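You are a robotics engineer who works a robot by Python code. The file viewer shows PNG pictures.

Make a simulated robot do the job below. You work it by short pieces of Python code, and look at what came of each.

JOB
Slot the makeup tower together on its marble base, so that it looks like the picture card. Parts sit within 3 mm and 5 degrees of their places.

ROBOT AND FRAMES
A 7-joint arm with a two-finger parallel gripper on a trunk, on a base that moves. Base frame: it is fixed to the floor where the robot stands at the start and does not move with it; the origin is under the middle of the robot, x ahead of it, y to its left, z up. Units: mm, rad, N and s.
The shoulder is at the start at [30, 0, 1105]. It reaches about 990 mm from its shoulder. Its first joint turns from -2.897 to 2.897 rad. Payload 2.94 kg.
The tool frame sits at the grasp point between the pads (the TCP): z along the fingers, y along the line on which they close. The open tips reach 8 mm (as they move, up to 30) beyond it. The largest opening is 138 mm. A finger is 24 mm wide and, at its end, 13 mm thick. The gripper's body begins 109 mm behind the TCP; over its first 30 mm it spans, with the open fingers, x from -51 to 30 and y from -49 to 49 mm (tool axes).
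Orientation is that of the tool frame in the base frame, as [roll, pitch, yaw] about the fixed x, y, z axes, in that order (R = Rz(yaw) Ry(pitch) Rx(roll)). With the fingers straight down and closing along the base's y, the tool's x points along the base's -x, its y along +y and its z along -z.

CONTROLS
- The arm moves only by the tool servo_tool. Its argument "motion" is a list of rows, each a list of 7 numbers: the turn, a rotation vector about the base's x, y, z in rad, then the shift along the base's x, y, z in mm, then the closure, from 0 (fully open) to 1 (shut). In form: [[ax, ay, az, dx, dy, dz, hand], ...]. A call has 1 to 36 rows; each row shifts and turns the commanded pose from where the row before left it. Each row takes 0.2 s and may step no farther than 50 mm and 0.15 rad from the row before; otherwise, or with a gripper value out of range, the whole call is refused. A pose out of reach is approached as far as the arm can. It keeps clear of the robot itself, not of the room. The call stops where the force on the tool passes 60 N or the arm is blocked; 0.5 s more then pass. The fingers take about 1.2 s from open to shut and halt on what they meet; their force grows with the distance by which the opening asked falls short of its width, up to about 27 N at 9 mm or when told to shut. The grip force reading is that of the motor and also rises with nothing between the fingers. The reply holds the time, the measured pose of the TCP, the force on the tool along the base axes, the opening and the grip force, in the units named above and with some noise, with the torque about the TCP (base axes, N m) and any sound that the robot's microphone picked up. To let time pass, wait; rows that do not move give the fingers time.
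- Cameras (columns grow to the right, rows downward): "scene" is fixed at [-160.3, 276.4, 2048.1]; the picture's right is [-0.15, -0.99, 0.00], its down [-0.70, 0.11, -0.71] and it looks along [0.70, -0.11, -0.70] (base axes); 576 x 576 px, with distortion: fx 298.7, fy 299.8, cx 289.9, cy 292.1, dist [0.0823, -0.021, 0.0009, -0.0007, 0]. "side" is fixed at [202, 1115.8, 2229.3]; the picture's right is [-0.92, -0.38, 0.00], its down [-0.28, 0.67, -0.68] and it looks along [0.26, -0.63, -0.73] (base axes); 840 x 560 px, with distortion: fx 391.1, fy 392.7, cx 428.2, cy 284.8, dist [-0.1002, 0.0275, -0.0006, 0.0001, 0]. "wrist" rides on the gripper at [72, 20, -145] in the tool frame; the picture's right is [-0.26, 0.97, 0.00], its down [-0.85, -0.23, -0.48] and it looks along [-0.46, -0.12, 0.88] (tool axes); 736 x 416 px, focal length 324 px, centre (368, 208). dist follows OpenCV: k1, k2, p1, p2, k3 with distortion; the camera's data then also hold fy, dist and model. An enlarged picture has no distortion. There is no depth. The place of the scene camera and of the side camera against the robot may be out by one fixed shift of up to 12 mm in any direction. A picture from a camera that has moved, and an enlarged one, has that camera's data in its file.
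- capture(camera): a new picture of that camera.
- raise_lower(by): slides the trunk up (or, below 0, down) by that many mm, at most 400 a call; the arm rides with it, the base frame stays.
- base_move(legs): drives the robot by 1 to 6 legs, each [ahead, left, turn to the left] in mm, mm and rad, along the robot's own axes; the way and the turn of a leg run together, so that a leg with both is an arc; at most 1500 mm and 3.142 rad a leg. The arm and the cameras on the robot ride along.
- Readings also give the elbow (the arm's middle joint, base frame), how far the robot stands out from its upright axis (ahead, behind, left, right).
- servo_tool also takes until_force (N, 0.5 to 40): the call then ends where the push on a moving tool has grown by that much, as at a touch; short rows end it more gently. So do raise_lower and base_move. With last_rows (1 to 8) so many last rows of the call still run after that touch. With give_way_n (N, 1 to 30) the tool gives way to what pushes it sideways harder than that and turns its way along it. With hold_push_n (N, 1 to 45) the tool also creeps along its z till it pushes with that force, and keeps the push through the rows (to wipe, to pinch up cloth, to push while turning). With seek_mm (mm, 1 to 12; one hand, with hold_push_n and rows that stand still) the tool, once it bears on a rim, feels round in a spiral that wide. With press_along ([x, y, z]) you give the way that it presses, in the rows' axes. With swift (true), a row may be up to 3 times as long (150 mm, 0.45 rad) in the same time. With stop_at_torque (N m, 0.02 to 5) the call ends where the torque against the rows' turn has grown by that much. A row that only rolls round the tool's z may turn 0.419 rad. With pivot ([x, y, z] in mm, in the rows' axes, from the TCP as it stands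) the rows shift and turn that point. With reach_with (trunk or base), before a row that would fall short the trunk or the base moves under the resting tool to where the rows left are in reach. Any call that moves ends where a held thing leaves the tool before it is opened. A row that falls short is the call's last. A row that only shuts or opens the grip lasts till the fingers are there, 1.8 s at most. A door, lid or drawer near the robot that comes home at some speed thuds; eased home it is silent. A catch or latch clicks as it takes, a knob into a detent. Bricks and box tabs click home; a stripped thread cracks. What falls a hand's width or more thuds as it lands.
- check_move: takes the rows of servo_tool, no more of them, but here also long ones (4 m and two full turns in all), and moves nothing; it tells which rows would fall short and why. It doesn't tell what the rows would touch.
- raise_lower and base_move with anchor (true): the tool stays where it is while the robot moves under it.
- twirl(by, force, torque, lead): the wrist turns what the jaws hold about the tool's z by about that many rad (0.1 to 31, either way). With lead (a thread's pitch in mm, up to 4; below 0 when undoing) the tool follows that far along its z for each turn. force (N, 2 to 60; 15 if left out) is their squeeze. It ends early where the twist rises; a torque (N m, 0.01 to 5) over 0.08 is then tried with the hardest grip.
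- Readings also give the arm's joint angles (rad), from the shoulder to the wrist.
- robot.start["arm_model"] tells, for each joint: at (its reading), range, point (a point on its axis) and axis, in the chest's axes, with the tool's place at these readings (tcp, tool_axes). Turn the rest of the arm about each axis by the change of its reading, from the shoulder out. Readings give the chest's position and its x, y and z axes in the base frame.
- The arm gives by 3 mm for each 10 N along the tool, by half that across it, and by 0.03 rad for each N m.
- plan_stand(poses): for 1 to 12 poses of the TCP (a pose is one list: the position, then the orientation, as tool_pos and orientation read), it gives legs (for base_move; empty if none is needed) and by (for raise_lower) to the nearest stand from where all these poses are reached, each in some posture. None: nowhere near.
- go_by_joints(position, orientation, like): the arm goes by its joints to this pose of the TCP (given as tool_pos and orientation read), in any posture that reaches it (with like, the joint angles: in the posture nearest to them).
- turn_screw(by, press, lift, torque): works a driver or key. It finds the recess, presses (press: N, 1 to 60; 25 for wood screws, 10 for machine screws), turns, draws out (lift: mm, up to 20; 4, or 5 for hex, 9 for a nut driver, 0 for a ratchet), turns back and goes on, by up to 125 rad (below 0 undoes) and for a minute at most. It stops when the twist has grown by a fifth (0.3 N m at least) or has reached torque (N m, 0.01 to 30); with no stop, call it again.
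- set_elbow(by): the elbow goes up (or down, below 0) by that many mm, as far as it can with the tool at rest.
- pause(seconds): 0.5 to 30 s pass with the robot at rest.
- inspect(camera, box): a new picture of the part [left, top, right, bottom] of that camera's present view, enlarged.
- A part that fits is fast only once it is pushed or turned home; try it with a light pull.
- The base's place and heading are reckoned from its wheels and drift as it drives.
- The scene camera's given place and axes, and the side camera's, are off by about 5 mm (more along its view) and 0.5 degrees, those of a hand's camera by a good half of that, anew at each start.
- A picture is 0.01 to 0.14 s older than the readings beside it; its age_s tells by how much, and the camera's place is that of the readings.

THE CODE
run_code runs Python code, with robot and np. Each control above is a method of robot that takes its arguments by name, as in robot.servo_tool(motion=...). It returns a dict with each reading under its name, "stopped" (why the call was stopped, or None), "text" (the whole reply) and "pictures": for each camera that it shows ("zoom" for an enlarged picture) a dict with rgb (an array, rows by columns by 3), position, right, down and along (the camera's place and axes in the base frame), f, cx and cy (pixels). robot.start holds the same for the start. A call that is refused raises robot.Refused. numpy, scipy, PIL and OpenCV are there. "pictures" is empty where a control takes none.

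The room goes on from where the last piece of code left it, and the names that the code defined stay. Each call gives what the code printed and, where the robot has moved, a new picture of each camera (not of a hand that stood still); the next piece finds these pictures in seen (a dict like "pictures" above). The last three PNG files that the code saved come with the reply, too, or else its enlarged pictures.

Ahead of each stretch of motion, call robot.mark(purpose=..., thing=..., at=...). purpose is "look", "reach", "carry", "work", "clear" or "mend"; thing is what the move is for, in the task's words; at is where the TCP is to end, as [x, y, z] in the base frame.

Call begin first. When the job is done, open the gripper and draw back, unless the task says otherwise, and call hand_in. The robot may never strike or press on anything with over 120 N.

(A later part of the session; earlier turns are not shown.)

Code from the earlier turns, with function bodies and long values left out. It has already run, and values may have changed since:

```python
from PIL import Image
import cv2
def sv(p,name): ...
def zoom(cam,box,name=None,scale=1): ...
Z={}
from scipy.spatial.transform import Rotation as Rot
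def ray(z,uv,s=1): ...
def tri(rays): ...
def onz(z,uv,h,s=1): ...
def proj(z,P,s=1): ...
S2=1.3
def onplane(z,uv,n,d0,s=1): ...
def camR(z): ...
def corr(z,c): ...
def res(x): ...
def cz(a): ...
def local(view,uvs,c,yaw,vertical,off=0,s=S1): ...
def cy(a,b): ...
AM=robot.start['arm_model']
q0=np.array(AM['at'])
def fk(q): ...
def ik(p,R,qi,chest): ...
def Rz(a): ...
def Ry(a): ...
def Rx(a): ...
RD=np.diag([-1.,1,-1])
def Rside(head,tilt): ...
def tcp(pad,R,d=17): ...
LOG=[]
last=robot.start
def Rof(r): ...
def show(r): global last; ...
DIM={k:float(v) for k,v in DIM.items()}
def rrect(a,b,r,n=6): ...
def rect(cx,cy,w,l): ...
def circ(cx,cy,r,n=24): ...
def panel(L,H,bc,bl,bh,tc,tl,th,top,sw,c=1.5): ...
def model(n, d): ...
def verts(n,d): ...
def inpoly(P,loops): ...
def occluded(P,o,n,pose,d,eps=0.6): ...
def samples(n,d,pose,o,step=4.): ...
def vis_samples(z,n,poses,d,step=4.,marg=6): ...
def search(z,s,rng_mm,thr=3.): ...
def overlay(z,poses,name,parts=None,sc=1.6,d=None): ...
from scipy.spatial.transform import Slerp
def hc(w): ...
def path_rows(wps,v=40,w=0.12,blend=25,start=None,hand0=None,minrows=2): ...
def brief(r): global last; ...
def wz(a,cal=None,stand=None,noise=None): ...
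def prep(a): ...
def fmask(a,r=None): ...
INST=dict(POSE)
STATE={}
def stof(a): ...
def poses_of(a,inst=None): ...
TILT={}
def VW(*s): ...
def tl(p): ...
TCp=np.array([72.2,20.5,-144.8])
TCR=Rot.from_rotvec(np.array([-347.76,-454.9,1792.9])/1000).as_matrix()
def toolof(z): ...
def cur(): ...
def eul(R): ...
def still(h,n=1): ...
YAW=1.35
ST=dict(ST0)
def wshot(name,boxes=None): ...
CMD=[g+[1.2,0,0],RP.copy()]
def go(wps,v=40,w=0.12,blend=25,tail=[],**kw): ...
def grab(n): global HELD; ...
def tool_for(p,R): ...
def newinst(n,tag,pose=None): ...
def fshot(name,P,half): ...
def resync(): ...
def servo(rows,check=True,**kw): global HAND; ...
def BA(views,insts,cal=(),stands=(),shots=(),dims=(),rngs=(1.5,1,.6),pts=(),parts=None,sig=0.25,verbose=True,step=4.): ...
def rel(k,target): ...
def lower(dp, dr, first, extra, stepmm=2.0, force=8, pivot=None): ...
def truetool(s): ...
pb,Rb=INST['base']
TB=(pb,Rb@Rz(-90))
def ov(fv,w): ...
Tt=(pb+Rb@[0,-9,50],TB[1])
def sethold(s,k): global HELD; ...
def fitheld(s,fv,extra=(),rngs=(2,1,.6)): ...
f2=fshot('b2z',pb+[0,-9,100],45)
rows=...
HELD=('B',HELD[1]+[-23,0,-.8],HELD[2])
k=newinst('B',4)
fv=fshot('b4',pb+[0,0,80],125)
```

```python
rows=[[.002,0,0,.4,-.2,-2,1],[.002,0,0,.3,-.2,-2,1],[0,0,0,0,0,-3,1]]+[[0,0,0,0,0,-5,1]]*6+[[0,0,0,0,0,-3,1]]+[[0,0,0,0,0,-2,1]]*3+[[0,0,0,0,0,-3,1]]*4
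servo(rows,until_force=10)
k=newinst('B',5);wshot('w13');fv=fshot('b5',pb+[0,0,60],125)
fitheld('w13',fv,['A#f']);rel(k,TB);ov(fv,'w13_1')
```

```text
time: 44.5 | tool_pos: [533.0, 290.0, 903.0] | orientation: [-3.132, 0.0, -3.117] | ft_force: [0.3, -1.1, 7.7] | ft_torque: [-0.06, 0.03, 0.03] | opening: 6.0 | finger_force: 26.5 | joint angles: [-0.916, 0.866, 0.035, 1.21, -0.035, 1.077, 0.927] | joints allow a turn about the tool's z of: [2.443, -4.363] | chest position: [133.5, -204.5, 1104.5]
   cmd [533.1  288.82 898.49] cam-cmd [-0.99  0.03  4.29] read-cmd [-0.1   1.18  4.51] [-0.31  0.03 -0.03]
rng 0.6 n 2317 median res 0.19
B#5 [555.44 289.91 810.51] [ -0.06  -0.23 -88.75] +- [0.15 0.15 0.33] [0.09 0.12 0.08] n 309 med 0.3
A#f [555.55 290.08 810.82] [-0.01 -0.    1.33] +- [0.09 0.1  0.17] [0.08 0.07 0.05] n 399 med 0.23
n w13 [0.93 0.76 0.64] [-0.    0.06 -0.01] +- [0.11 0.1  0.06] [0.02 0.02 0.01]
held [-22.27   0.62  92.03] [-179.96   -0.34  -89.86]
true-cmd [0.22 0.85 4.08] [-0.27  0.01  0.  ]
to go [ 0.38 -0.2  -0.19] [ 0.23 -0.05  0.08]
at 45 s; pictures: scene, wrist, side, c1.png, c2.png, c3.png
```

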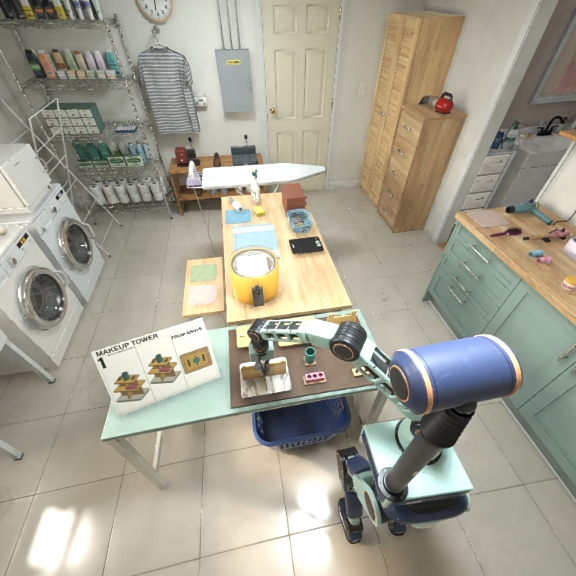

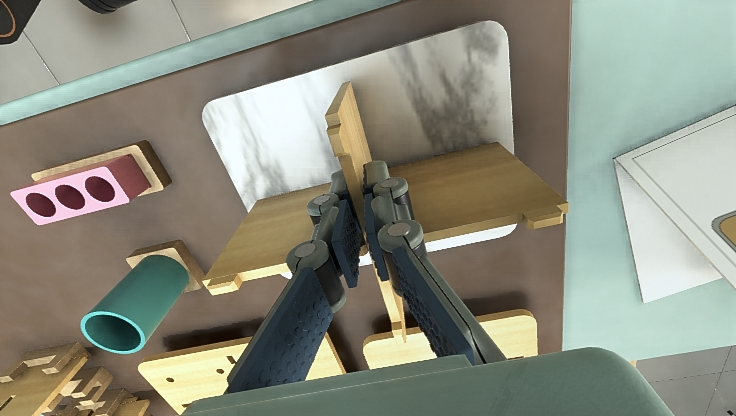

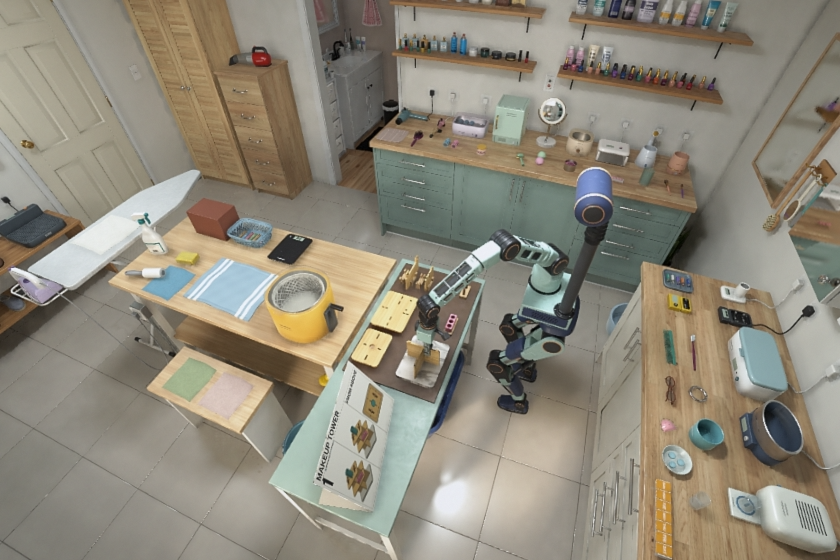

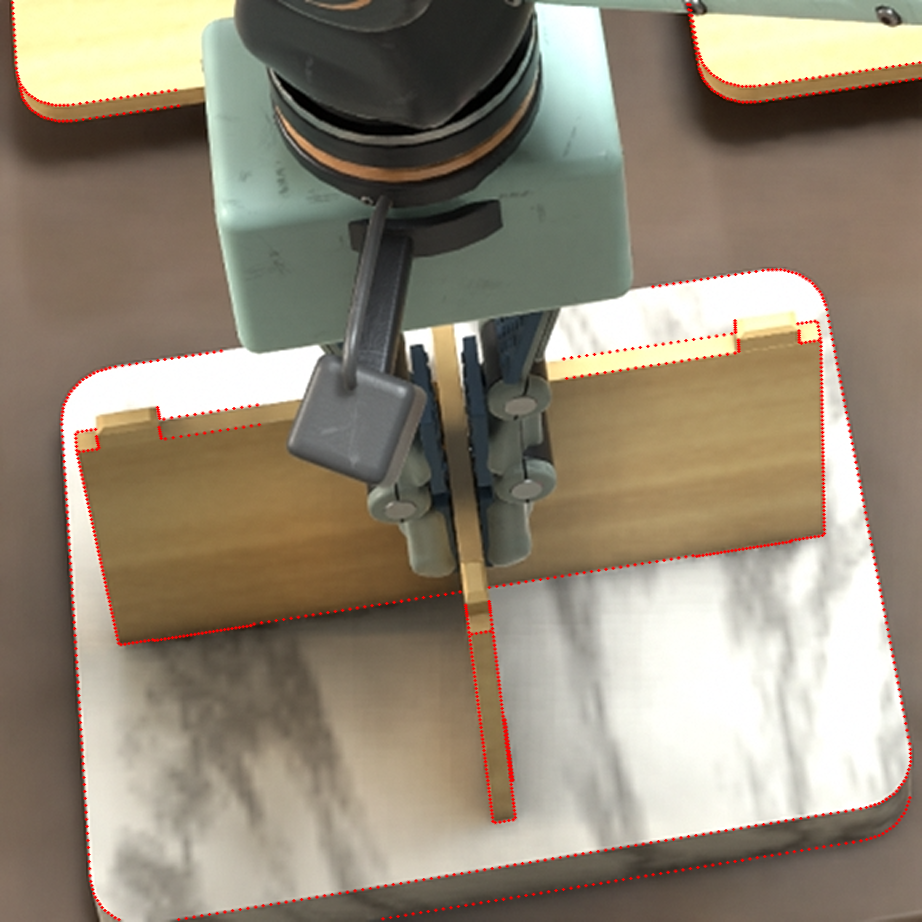

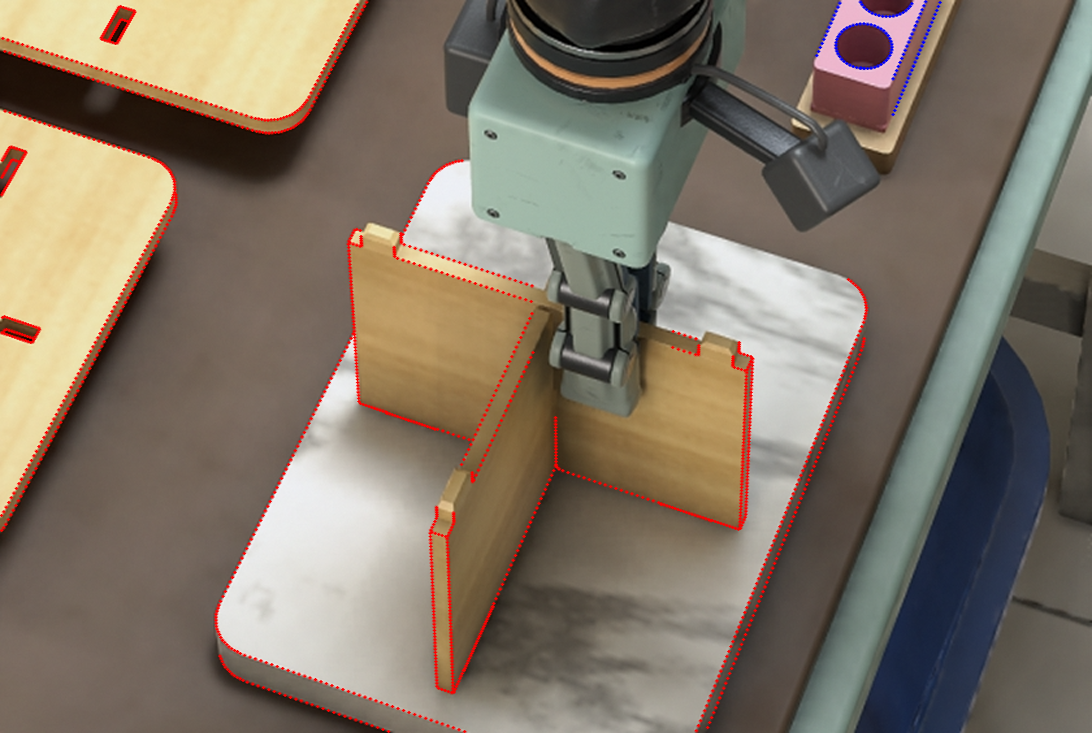

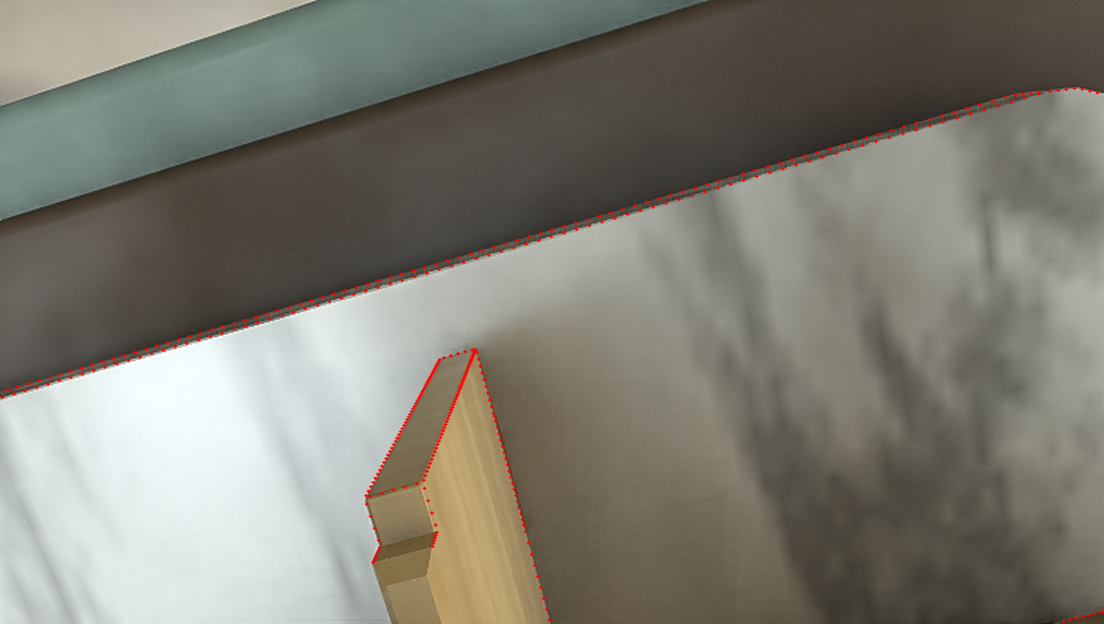

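```python
def boxpts(x,y,z,st=6):
    g=[np.linspace(a,b,max(2,int(abs(b-a)/st)+1)) for a,b in(x,y,z)];P=np.stack(np.meshgrid(*g,indexing='ij'),-1)
    m=np.zeros(P.shape[:3],int)
    m[[0,-1]]+=1;m[:,[0,-1]]+=1;m[:,:,[0,-1]]+=1
    return P[m>=1]
def cylpts(r,z0,z1,st=8):
    a=np.arange(24)*2*np.pi/24;return np.array([[r*np.cos(t),r*np.sin(t),z] for z in np.linspace(z0,z1,int(abs(z1-z0)/st)+2) for t in a])
def handpts(w,a6=None):
    h=w/2;tip=28.3-20*max(0,(h-15)/54)**2;G={}
    G['tip']=np.vstack([boxpts((-12,12),(s*h,s*(h+13)),(tip-30,tip),4) for s in(1,-1)])
    G['knuckle']=np.vstack([cylpts(9,-15.5,15.5)[:,[2,0,1]]+[0,s*(h+14.5),tip-d] for s in(1,-1) for d in(37,77)])
    G['body']=boxpts((-30,30),(-49,49),(-170,-109));G['box']=boxpts((-52,-30),(-19,19),(-168,-122))
    G['cam']=np.vstack([boxpts((-14,14),(-14,14),(-30,0))@TCR.T+TCp,boxpts((30,80),(5,25),(-178,-160))])
    G['flange']=np.vstack([cylpts(34,-205,-170),cylpts(41,-245,-215)])
    if a6 is not None:
        u=np.cross(a6,[0,0,1.]);G['j6']=cylpts(36,-48,48)@np.array([u,[0,0,1],a6])+[0,0,-272]
    return G
def axis6(q):
    R=np.eye(3)
    for i in range(5): R=R@Rot.from_rotvec(np.array(AM['axis'][i])*(q[i]-q0[i])).as_matrix()
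    return fk(q)[1].T@R@np.array(AM['axis'][5])
def drawhand(a,r,name,sc):
    z=wz(a);im=cv2.resize(z['rgb'],None,fx=sc,fy=sc);P=np.vstack(list(handpts(r['opening'],axis6(np.array(r['joint angles']))).values()))@Rof(r).T+r['tool_pos']
    for u in proj(z,P,sc): cv2.circle(im,(int(u[0]),int(u[1])),1,(255,0,0),-1)
    Image.fromarray(im).save(name)
f2=fshot('hand',CMD[0]+[0,0,150],170);drawhand(f2[0],LOG[-1],'c1.png',1.6);drawhand(f2[1],LOG[-1],'c2.png',1.3)
def sdbox(P,c,R,h):
    q=abs((P-c)@R)-h;return np.linalg.norm(np.maximum(q,0),axis=1)+np.minimum(q.max(1),0)
def sdcyl(P,c,r,z0,z1):
    q=np.c_[np.linalg.norm(P[:,:2]-c[:2],axis=1)-r,abs(P[:,2]-(z0+z1)/2)-(z1-z0)/2];return np.linalg.norm(np.maximum(q,0),axis=1)+np.minimum(q.max(1),0)
ZM=792.4
m1=onz(wz('si_legs'),(212,456),ZM,S2);m2=onz(wz('si_legs'),(384,12),ZM,S2);print('mat corners',m1,m2,onz(wz('si_legs'),(400,2),ZM-6,S2))
RW=Rz(YAW)
def obstacles(skip=()):
    O={'mat':lambda P:sdbox(P,(m1+m2)/2+RW@[205,0,-20],RW,[225,370,20])}
    for n,k in ST.items():
        if n in skip: continue
        p,R=INST[k];V=verts(n,DIM)
        if n=='cup': O[n]=lambda P,p=p:sdcyl(P,p,23.6,p[2]-70,p[2])
        else: O[n]=lambda P,c=p+R@(V.max(0)+V.min(0))/2,R=R,h=(V.max(0)-V.min(0))/2:sdbox(P,c,R,h)
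    for n in 'ABCD': O['holder'+n]=lambda P,c=np.r_[INST[n][0][:2],ZM+19]:sdbox(P,c,RW,[12,39,19])
    O['pinblock']=lambda P:sdbox(P,np.r_[(INST['pinL'][0]+INST['pinR'][0])[:2]/2,ZM+9],RW,[18,44,9.5])
    O['lipstand']=lambda P:sdbox(P,np.r_[INST['lip'][0][:2],ZM+7],RW,[20,50,7])
    O['cupstand']=lambda P:sdbox(P,np.r_[INST['cup'][0][:2],ZM+7],RW,[27,27,7])
    return O
def clearance(rows,start=None,skip=(),q=None,w0=None,top=8,chest=None,held=None):
    p,R=[x.copy() for x in (start or CMD)];q=np.array(last['joint angles']) if q is None else q;ch=np.array(last['chest position']) if chest is None else np.array(chest,float);O=obstacles(skip);best={}
    for i,x in enumerate(rows):
        p=p+x[3:6];R=Rot.from_rotvec(x[:3]).as_matrix()@R;q,e=ik(p,R,q,ch)
        if e>2: print('row',i,'ik err',round(e,1),q)
        G=handpts(138*(1-x[6]) if x[6]<1 else (w0 or last['opening']),axis6(q))
        if held: V=verts(held[0],DIM);G['held']=boxpts(*zip(V.min(0),V.max(0)))@held[2].T+held[1]
        for gname,P in G.items():
            W=P@R.T+p
            for on,f in O.items():
                d=f(W).min()
                if d<best.get((gname,on),(1e9,))[0]: best[(gname,on)]=(d,i)
    print(len(rows),'rows;',[(k,round(float(v[0]),1),v[1]) for k,v in sorted(best.items(),key=lambda kv:kv[1][0])[:top]],'q',q);return (p,R),q
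def RsideL(head,tilt): return Rz(head)@Ry(-(90-tilt))@Rz(-90)@RD
Rg=RsideL(27,6);edge=np.array([696.3,54,ZM+45]);pg=edge+Rg[:,2]*2;pre=pg-Rz(27)@[42,0,0]+[0,0,1]
print(pg,pre)
c0=CMD[0]+[0,0,4]
wps=[(c0+[0,0,75],CMD[1],hc(30)),([570,120,985],Slerp([0,1],Rot.from_matrix([CMD[1],Rg]))(.45).as_matrix(),hc(34)),(pre+[-8,-4,70],Rg),(pre+[0,0,20],Rg)]
rows=path_rows(wps,38,.125,20,(c0,CMD[1]),hc(30))
s,q=clearance(rows,(c0,CMD[1]))
rows2=path_rows([(pre,Rg),(pg,Rg)],15,.1,10,s,hc(34));clearance(rows2,s,q=q,top=14)
print(robot.check_move(motion=rows[:36])['text'])
```

```text
mat corners [441.62 447.67 792.4 ] [ 462.03 -251.18  792.4 ] [ 448.05 -283.87  786.4 ]
[698.07  54.9  837.19] [660.65  35.84 838.19]
row 15 ik err 17.6 [-0.15  0.71  0.22  2.48  2.86  1.26 -1.82]
row 16 ik err 4.0 [ 0.64  1.41  1.01  2.46  2.86  1.25 -2.78]
21 rows; [(('knuckle', 'A'), 3.9, 0), (('knuckle', 'cup'), 4.6, 16), (('tip', 'A'), 7.5, 0), (('tip', 'mid'), 7.9, 20), (('tip', 'B'), 10.9, 1), (('knuckle', 'cupstand'), 13.0, 20), (('tip', 'cup'), 13.2, 16), (('knuckle', 'B'), 16.8, 0)] q [ 0.02  1.2   0.4   2.29  2.86  1.65 -2.01]
7 rows; [(('tip', 'mid'), 2.0, 5), (('knuckle', 'cupstand'), 2.3, 4), (('knuckle', 'mat'), 5.4, 6), (('knuckle', 'mid'), 6.9, 6), (('body', 'mat'), 7.5, 6), (('tip', 'mat'), 12.0, 6), (('body', 'cupstand'), 12.9, 6), (('body', 'lipstand'), 13.4, 5), (('knuckle', 'cup'), 14.7, 4), (('tip', 'cupstand'), 16.2, 1), (('body', 'cup'), 18.7, 6), (('j6', 'mat'), 20.3, 6), (('cam', 'lip'), 22.5, 4), (('body', 'lip'), 22.8, 2)] q [ 0.02  1.25  0.42  2.14  2.86  1.55 -2.02]
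every row is in reach
at 45 s; pictures: scene, wrist, side, c1.png, c2.png
```

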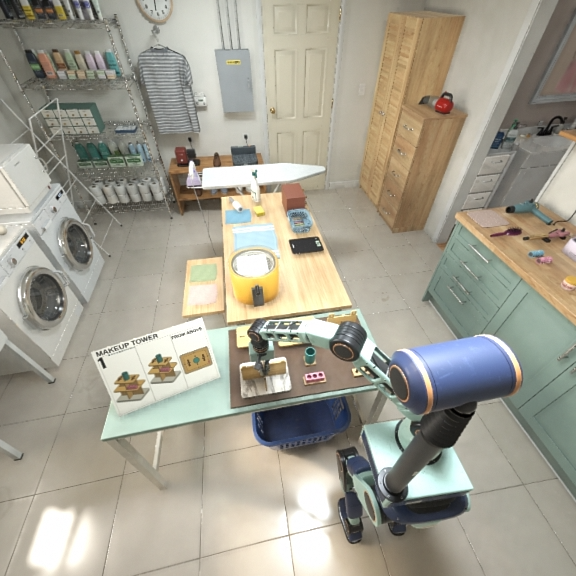

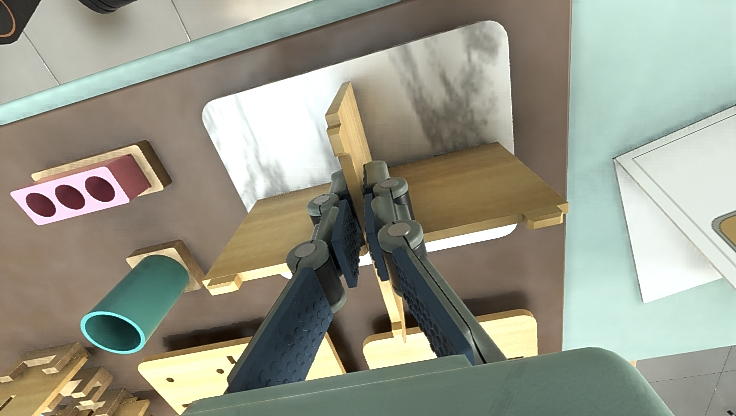

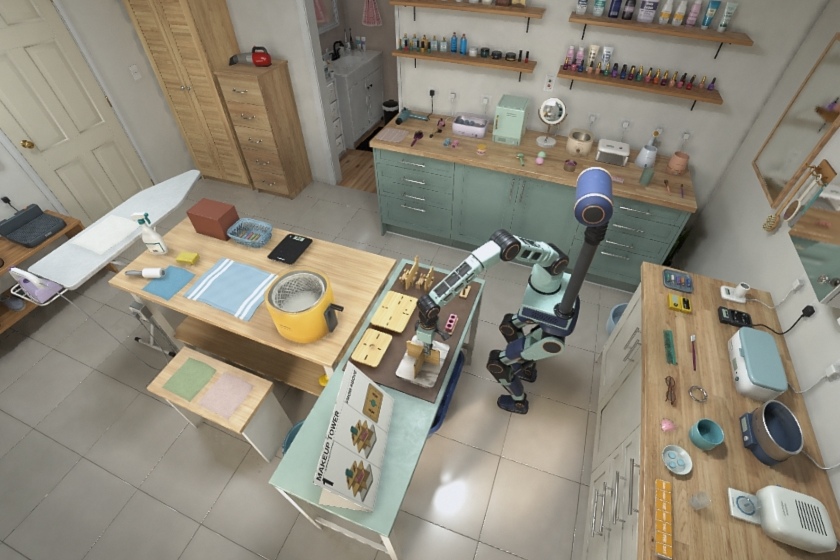

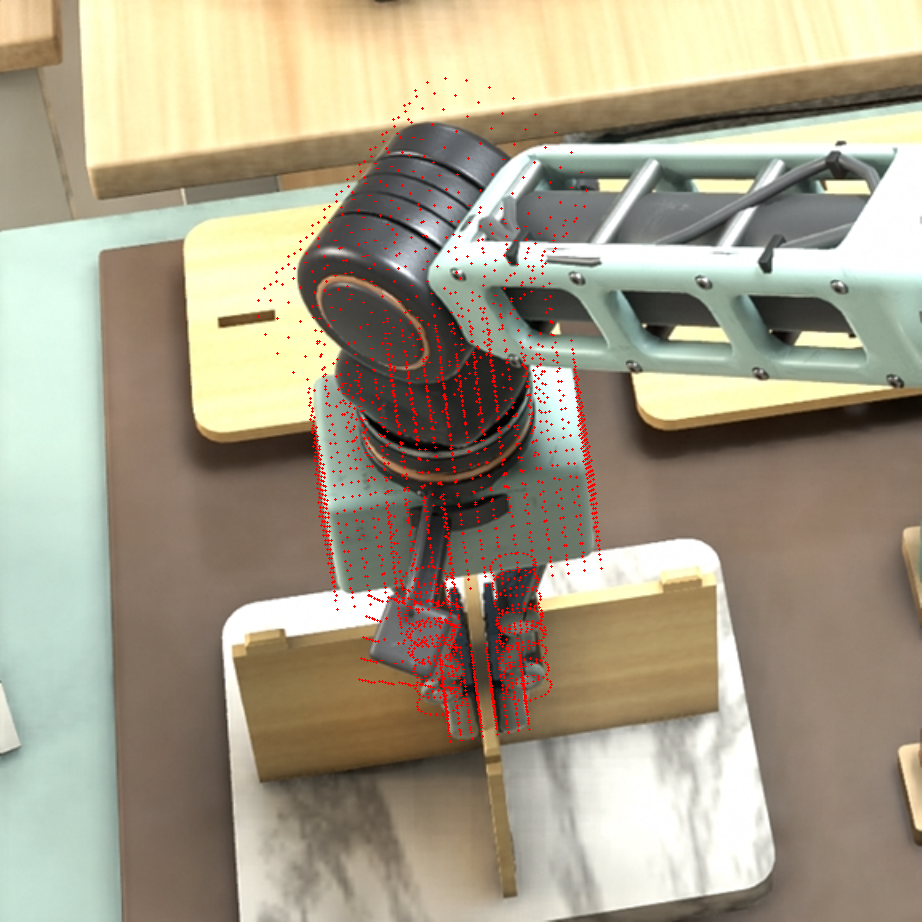

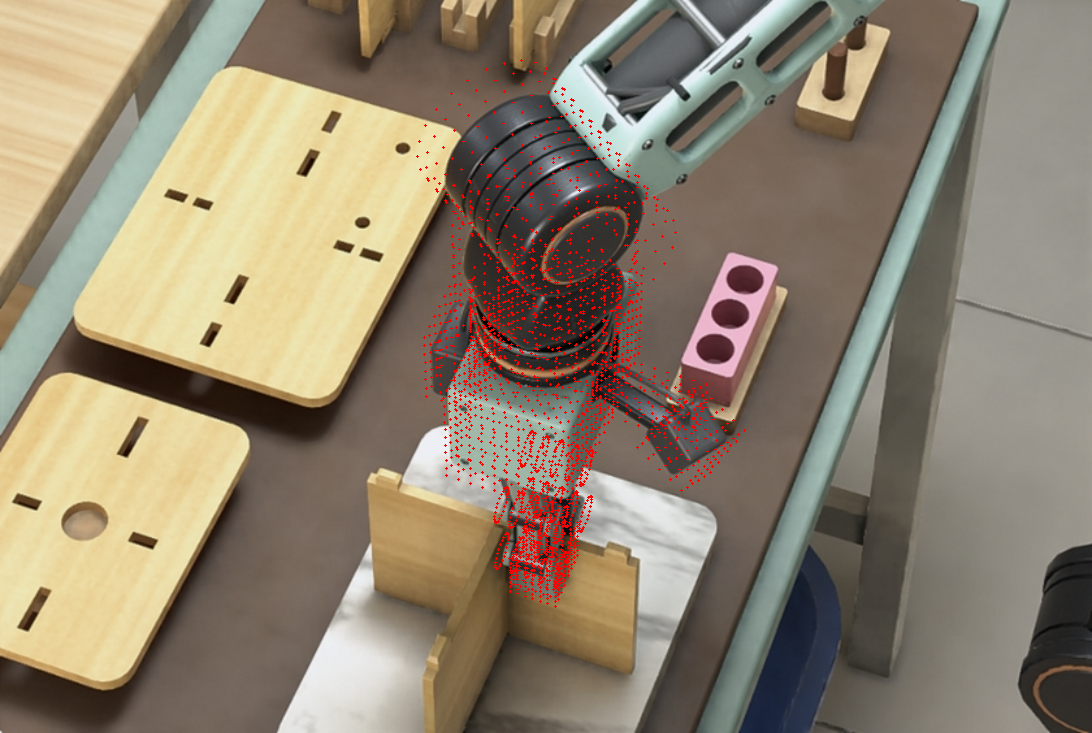

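```python
def azim(p):
    s=np.array(last['chest position'])[:2]+[30,0];return np.degrees(np.arctan2(p[1]-s[1],p[0]-s[0]))
def Rarm(head,pitch,roll): return Rz(head)@Ry(-pitch)@Rz(roll)@RD
edge=np.array([696.5,45,ZM+45.5]);HD=25.5;Rg=RsideL(HD,6.5);pg=edge+Rg[:,2]*3;pre=pg-Rz(HD)@[45,0,0]+[0,0,1]
print(pg,pre,azim(pg),azim(pre))
r0=YAW-azim(c0)
def wp(p,f,h): return (np.array(p,float),Rarm(azim(p),83.5*f,r0+(-90-r0)*f),h)
wps=[(c0+[0,0,70],CMD[1],hc(30)),wp([560,205,1000],.15,hc(34)),wp([590,120,1000],.4,hc(34)),wp([622,45,985],.65,hc(34)),wp([645,20,935],.88,hc(34)),(pre+[-2,-1,50],Rg),(pre+[0,0,14],Rg)]
rows=path_rows(wps,36,.125,25,(c0,CMD[1]),hc(30))
s,q=clearance(rows,(c0,CMD[1]))
rows2=path_rows([(pre,Rg),(pg,Rg)],15,.1,10,s,hc(34));clearance(rows2,s,q=q,top=16)
print(np.abs(np.array(rows)).max(0))
```

```text
[699.19  46.28 837.56] [658.57  26.91 838.56] 25.0866257264733 25.05258712536022
21 rows; [(('knuckle', 'A'), 3.9, 0), (('tip', 'A'), 7.5, 0), (('tip', 'mid'), 9.7, 20), (('tip', 'B'), 10.9, 1), (('knuckle', 'cupstand'), 11.4, 20), (('knuckle', 'B'), 16.8, 0), (('body', 'lipstand'), 20.2, 20), (('knuckle', 'mat'), 20.9, 20)] q [-0.43  1.12  0.    2.3  -0.02 -1.74  1.56]
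7 rows; [(('tip', 'mid'), 1.6, 5), (('knuckle', 'mat'), 5.9, 6), (('knuckle', 'mid'), 6.4, 6), (('body', 'mat'), 8.8, 6), (('knuckle', 'cupstand'), 9.0, 4), (('tip', 'mat'), 12.2, 6), (('tip', 'cupstand'), 15.3, 1), (('body', 'lipstand'), 17.3, 6), (('body', 'cupstand'), 18.6, 6), (('knuckle', 'cup'), 21.1, 4), (('body', 'cup'), 23.5, 6), (('j6', 'pinL'), 23.8, 5), (('cam', 'lip'), 24.2, 4), (('j6', 'pinblock'), 25.7, 6), (('body', 'lip'), 26.7, 2), (('flange', 'lip'), 28.1, 6)] q [-0.43  1.15  0.    2.15 -0.01 -1.62  1.57]
[ 0.09  0.08  0.08 10.   31.15 32.41  0.78]
at 45 s; pictures: none, as the robot has not moved
```

```python
robot.mark(purpose='clear',thing='short lower panel',at=list(c0+[0,0,70]))
servo([[0,0,0,0,0,4,1]]+still(hc(28)))
newinst('B','f',INST['B#5']);TILT['B#f']=.03
robot.mark(purpose='reach',thing='big shelf',at=list(pg))
servo(rows)
wshot('w14');fv=fshot('m0',pre+[-40,-10,0],150)
_=BA(VW('w14'),[],shots=['w14'],rngs=(4,2.5,1.5,.8));p,R=truetool('w14');print(p-CMD[0],np.degrees(Rot.from_matrix(R@CMD[1].T).as_rotvec()))
sv(Z[fv[0]],'c1.png');sv(Z[fv[1]],'c2.png');overlay(wz('w14_4'),poses_of('w14'),'c3.png',sc=1.5)
```

```text
time: 45.2 | tool_pos: [532.5, 290.7, 901.7] | orientation: [-3.132, 0.0, -3.117] | ft_force: [-0.1, 0.4, -0.4] | ft_torque: [0.01, -0.02, -0.03] | opening: 27.5 | finger_force: 0.0 | joint angles: [-0.916, 0.864, 0.033, 1.215, -0.035, 1.073, 0.927] | joints allow a turn about the tool's z of: [2.443, -4.363] | chest position: [134.0, -203.2, 1104.3]
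   cmd [533.1  288.82 902.49] cam-cmd [-0.71  0.56 -1.62] read-cmd [-0.6   1.88 -0.79] [-0.32  0.04 -0.  ]
time: 49.8 | tool_pos: [658.2, 27.6, 852.0] | orientation: [1.69, -0.001, 2.02] | ft_force: [0.7, 0.4, 0.5] | ft_torque: [-0.03, 0.0, -0.01] | opening: 33.9 | finger_force: 0.0 | joint angles: [-0.255, 1.138, 0.154, 2.295, -0.117, -1.721, 1.4] | joints allow a turn about the tool's z of: [2.967, -5.236] | chest position: [133.9, -203.2, 1104.2]
   cmd [658.57  26.91 852.56] cam-cmd [-1.81  0.94 -2.14] read-cmd [-0.37  0.69 -0.56] [-0.    0.3   0.24]
rng 0.8 n 346 median res 0.2
n w14 [ 1.58 -0.22  1.05] [-0.04  0.05 -0.02] +- [0.09 0.15 0.17] [0.04 0.02 0.03]
[-0.4   0.67 -0.71] [-0.03  0.25  0.2 ]
at 50 s; pictures: scene, wrist, side, c1.png, c2.png, c3.png
```

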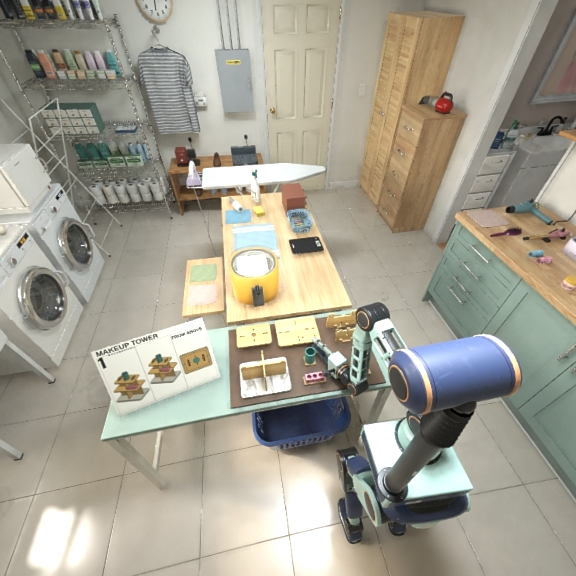

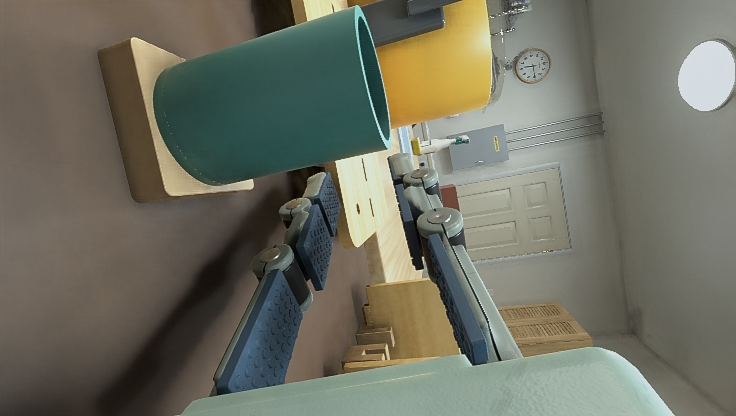

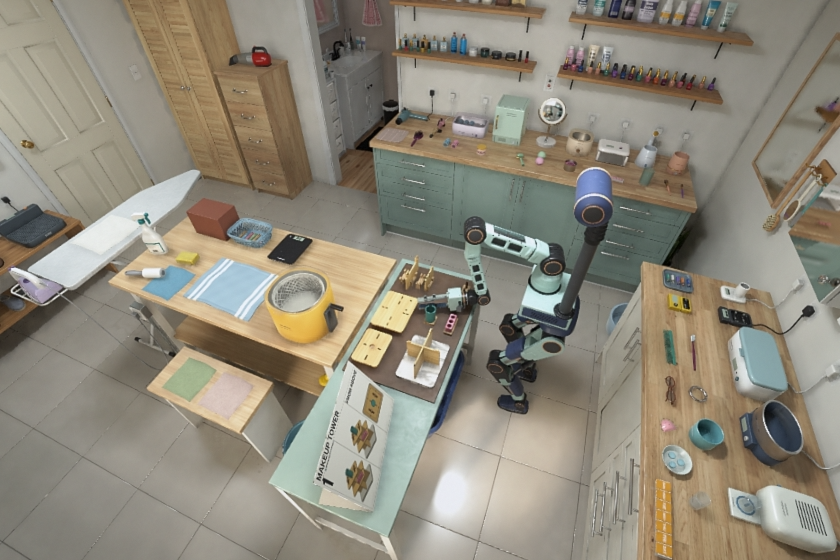

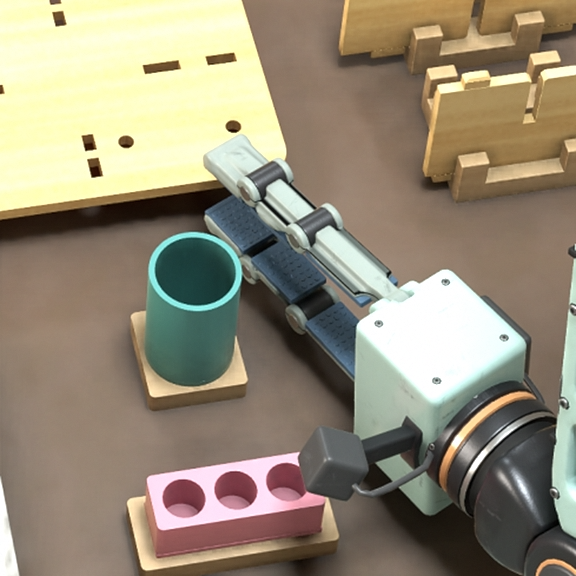

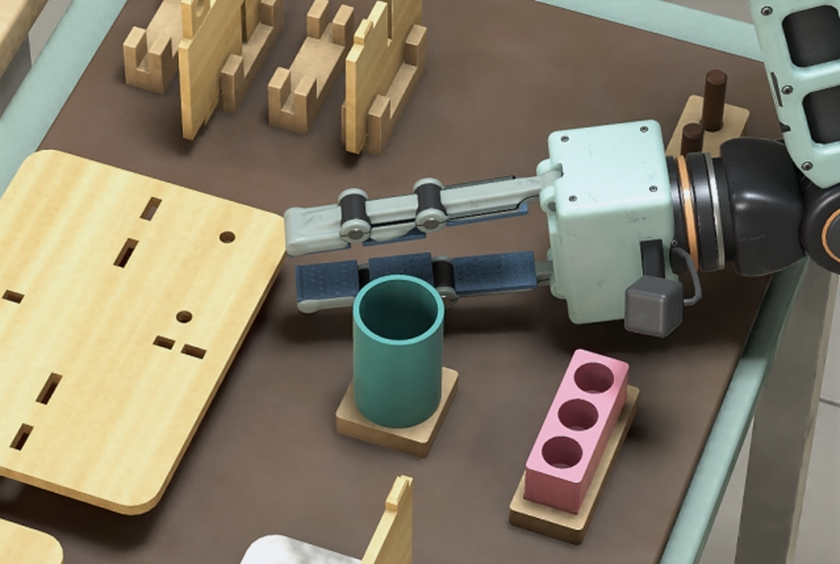

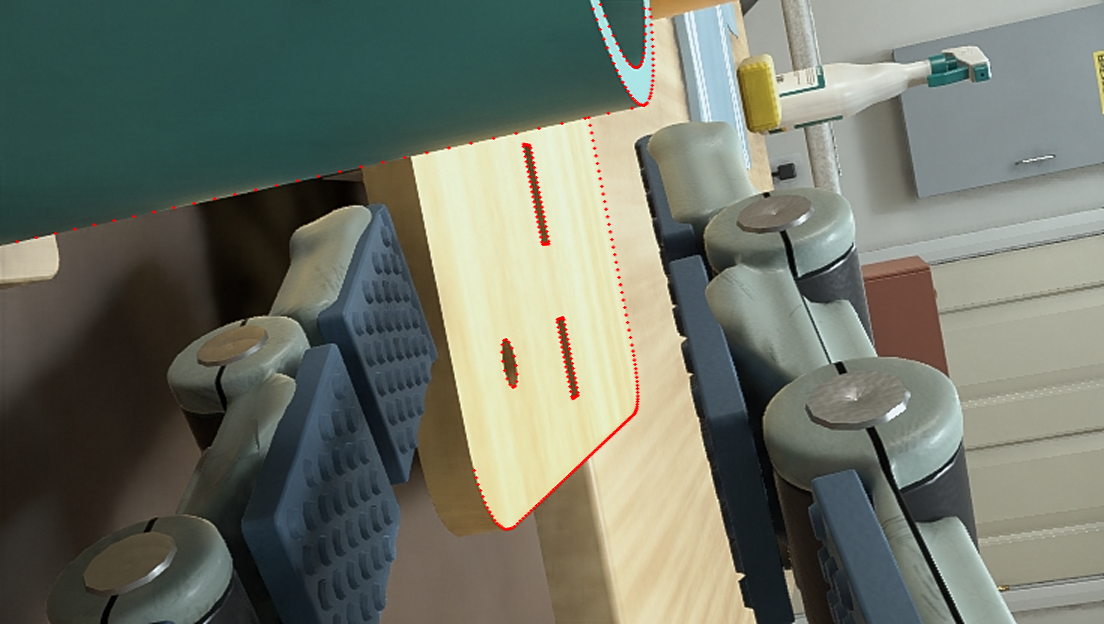

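```python
go([(pre+Rz(HD)@[4,0,0],Rg),(pg,Rg)],v=6,blend=8,until_force=4)
wshot('w15');fv=fshot('m1',pg+[10,20,0],130)
_=BA(VW('w15'),[],shots=['w15'],rngs=(3,2,1.2,.8));p,R=truetool('w15');print(p-CMD[0],np.degrees(Rot.from_matrix(R@CMD[1].T).as_rotvec()))
ov(fv,'w15_4')
```

```text
time: 52.8 | tool_pos: [697.8, 46.0, 836.6] | orientation: [1.691, 0.0, 2.019] | ft_force: [-0.2, -0.2, -0.3] | ft_torque: [0.02, 0.03, -0.01] | opening: 33.9 | finger_force: 0.1 | joint angles: [-0.257, 1.168, 0.166, 2.15, -0.11, -1.602, 1.401] | joints allow a turn about the tool's z of: [2.967, -5.061] | chest position: [134.0, -203.2, 1104.2]
   cmd [699.19  46.28 837.56] cam-cmd [-1.82 -0.54 -1.83] read-cmd [-1.39 -0.28 -0.96] [-0.01  0.44  0.13]
rng 0.8 n 233 median res 0.21
n w15 [ 0.53 -1.18  0.85] [-0.01  0.07 -0.01] +- [0.1  0.14 0.17] [0.04 0.03 0.05]
[-0.73  0.4  -1.13] [-0.02  0.37  0.11]
at 53 s; pictures: scene, wrist, side, c1.png, c2.png, c3.png
```

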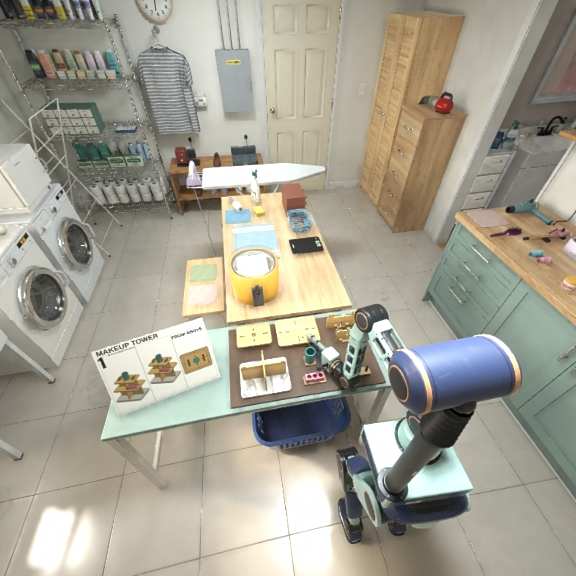

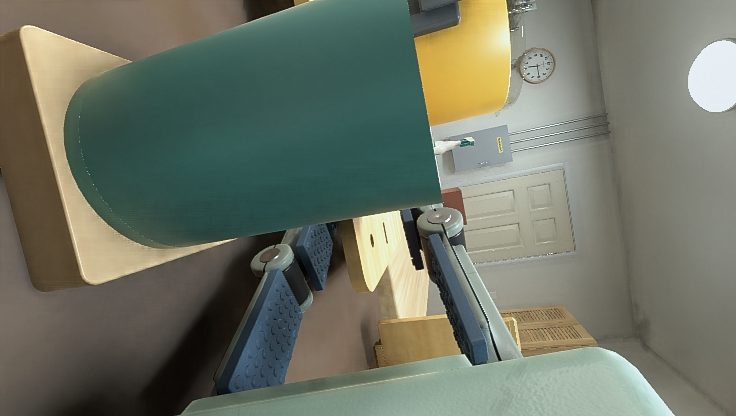

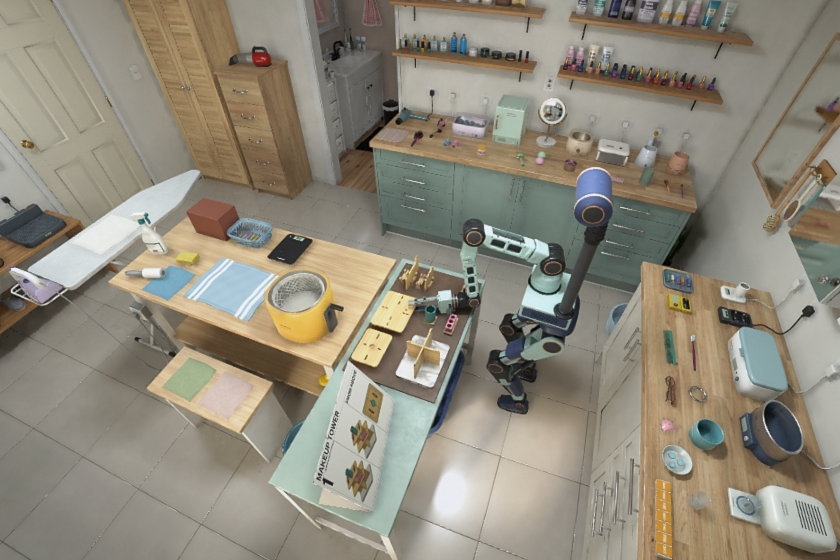

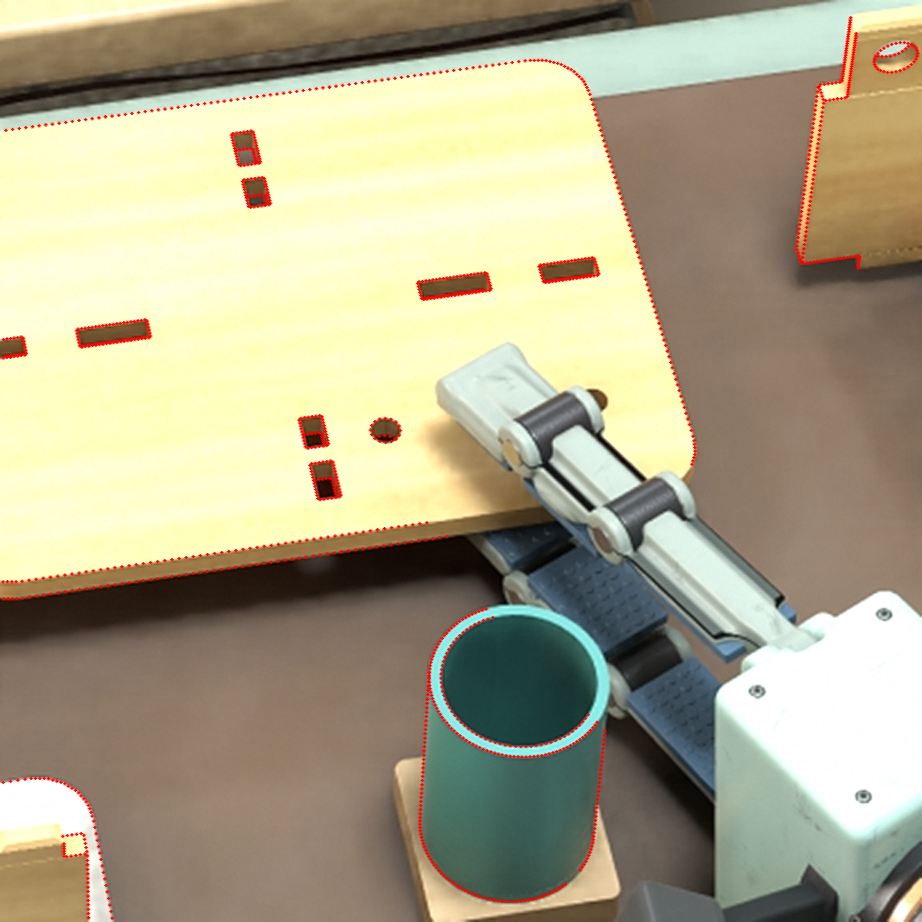

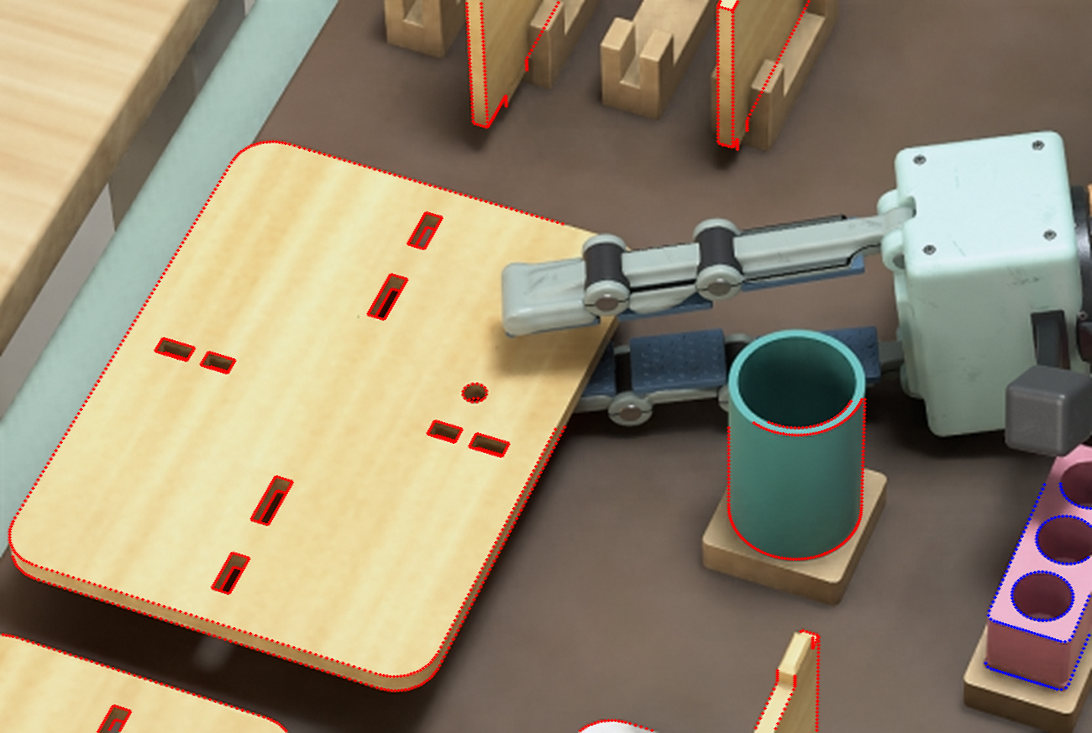

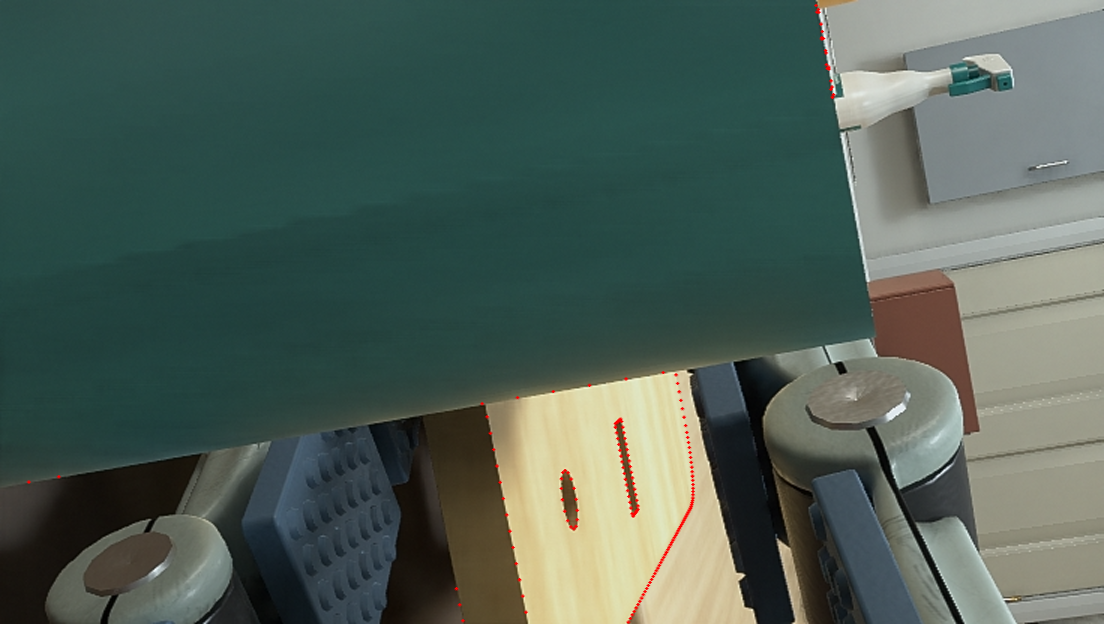

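```python
ax=Rz(HD)@[0,-1,0]
servo([list(np.r_[ax*np.radians(.65),0,0,1.3,hc(w)]) for w in(27,20,14)]+still(1))
fv=fshot('m2',INST['mid'][0],130)
k=newinst('mid',1,(INST['mid'][0]+[0,0,5],Rot.from_rotvec(-ax*np.radians(5)).as_matrix()@INST['mid'][1]))
for a in fv: STATE[a]=dict(ST)
_=BA(fv,[k],rngs=(4,3,2,1,.6))
overlay(wz(fv[0]),poses_of(fv[0]),'c1.png');overlay(wz(fv[1]),poses_of(fv[1]),'c2.png',sc=1.3)
```

```text
time: 54.1 | tool_pos: [697.8, 47.2, 839.3] | orientation: [1.658, 0.002, 2.02] | ft_force: [0.2, -0.7, 0.4] | ft_torque: [-0.03, 0.09, 0.05] | opening: 8.2 | finger_force: 26.9 | joint angles: [-0.257, 1.183, 0.164, 2.143, -0.119, -1.642, 1.398] | joints allow a turn about the tool's z of: [2.793, -5.061] | chest position: [134.0, -203.2, 1104.2]
   cmd [699.19  46.28 841.46] cam-cmd [-2.31  2.21 -1.33] read-cmd [-1.39  0.92 -2.16] [-0.12  0.41  0.21]
rng 0.6 n 1383 median res 0.18
mid#1 [776.   105.14 834.9 ] [-2.54  5.58  1.17] +- [0.08 0.07 0.13] [0.06 0.06 0.04] n 975 med 0.16
at 54 s; pictures: scene, wrist, side, c1.png, c2.png
```

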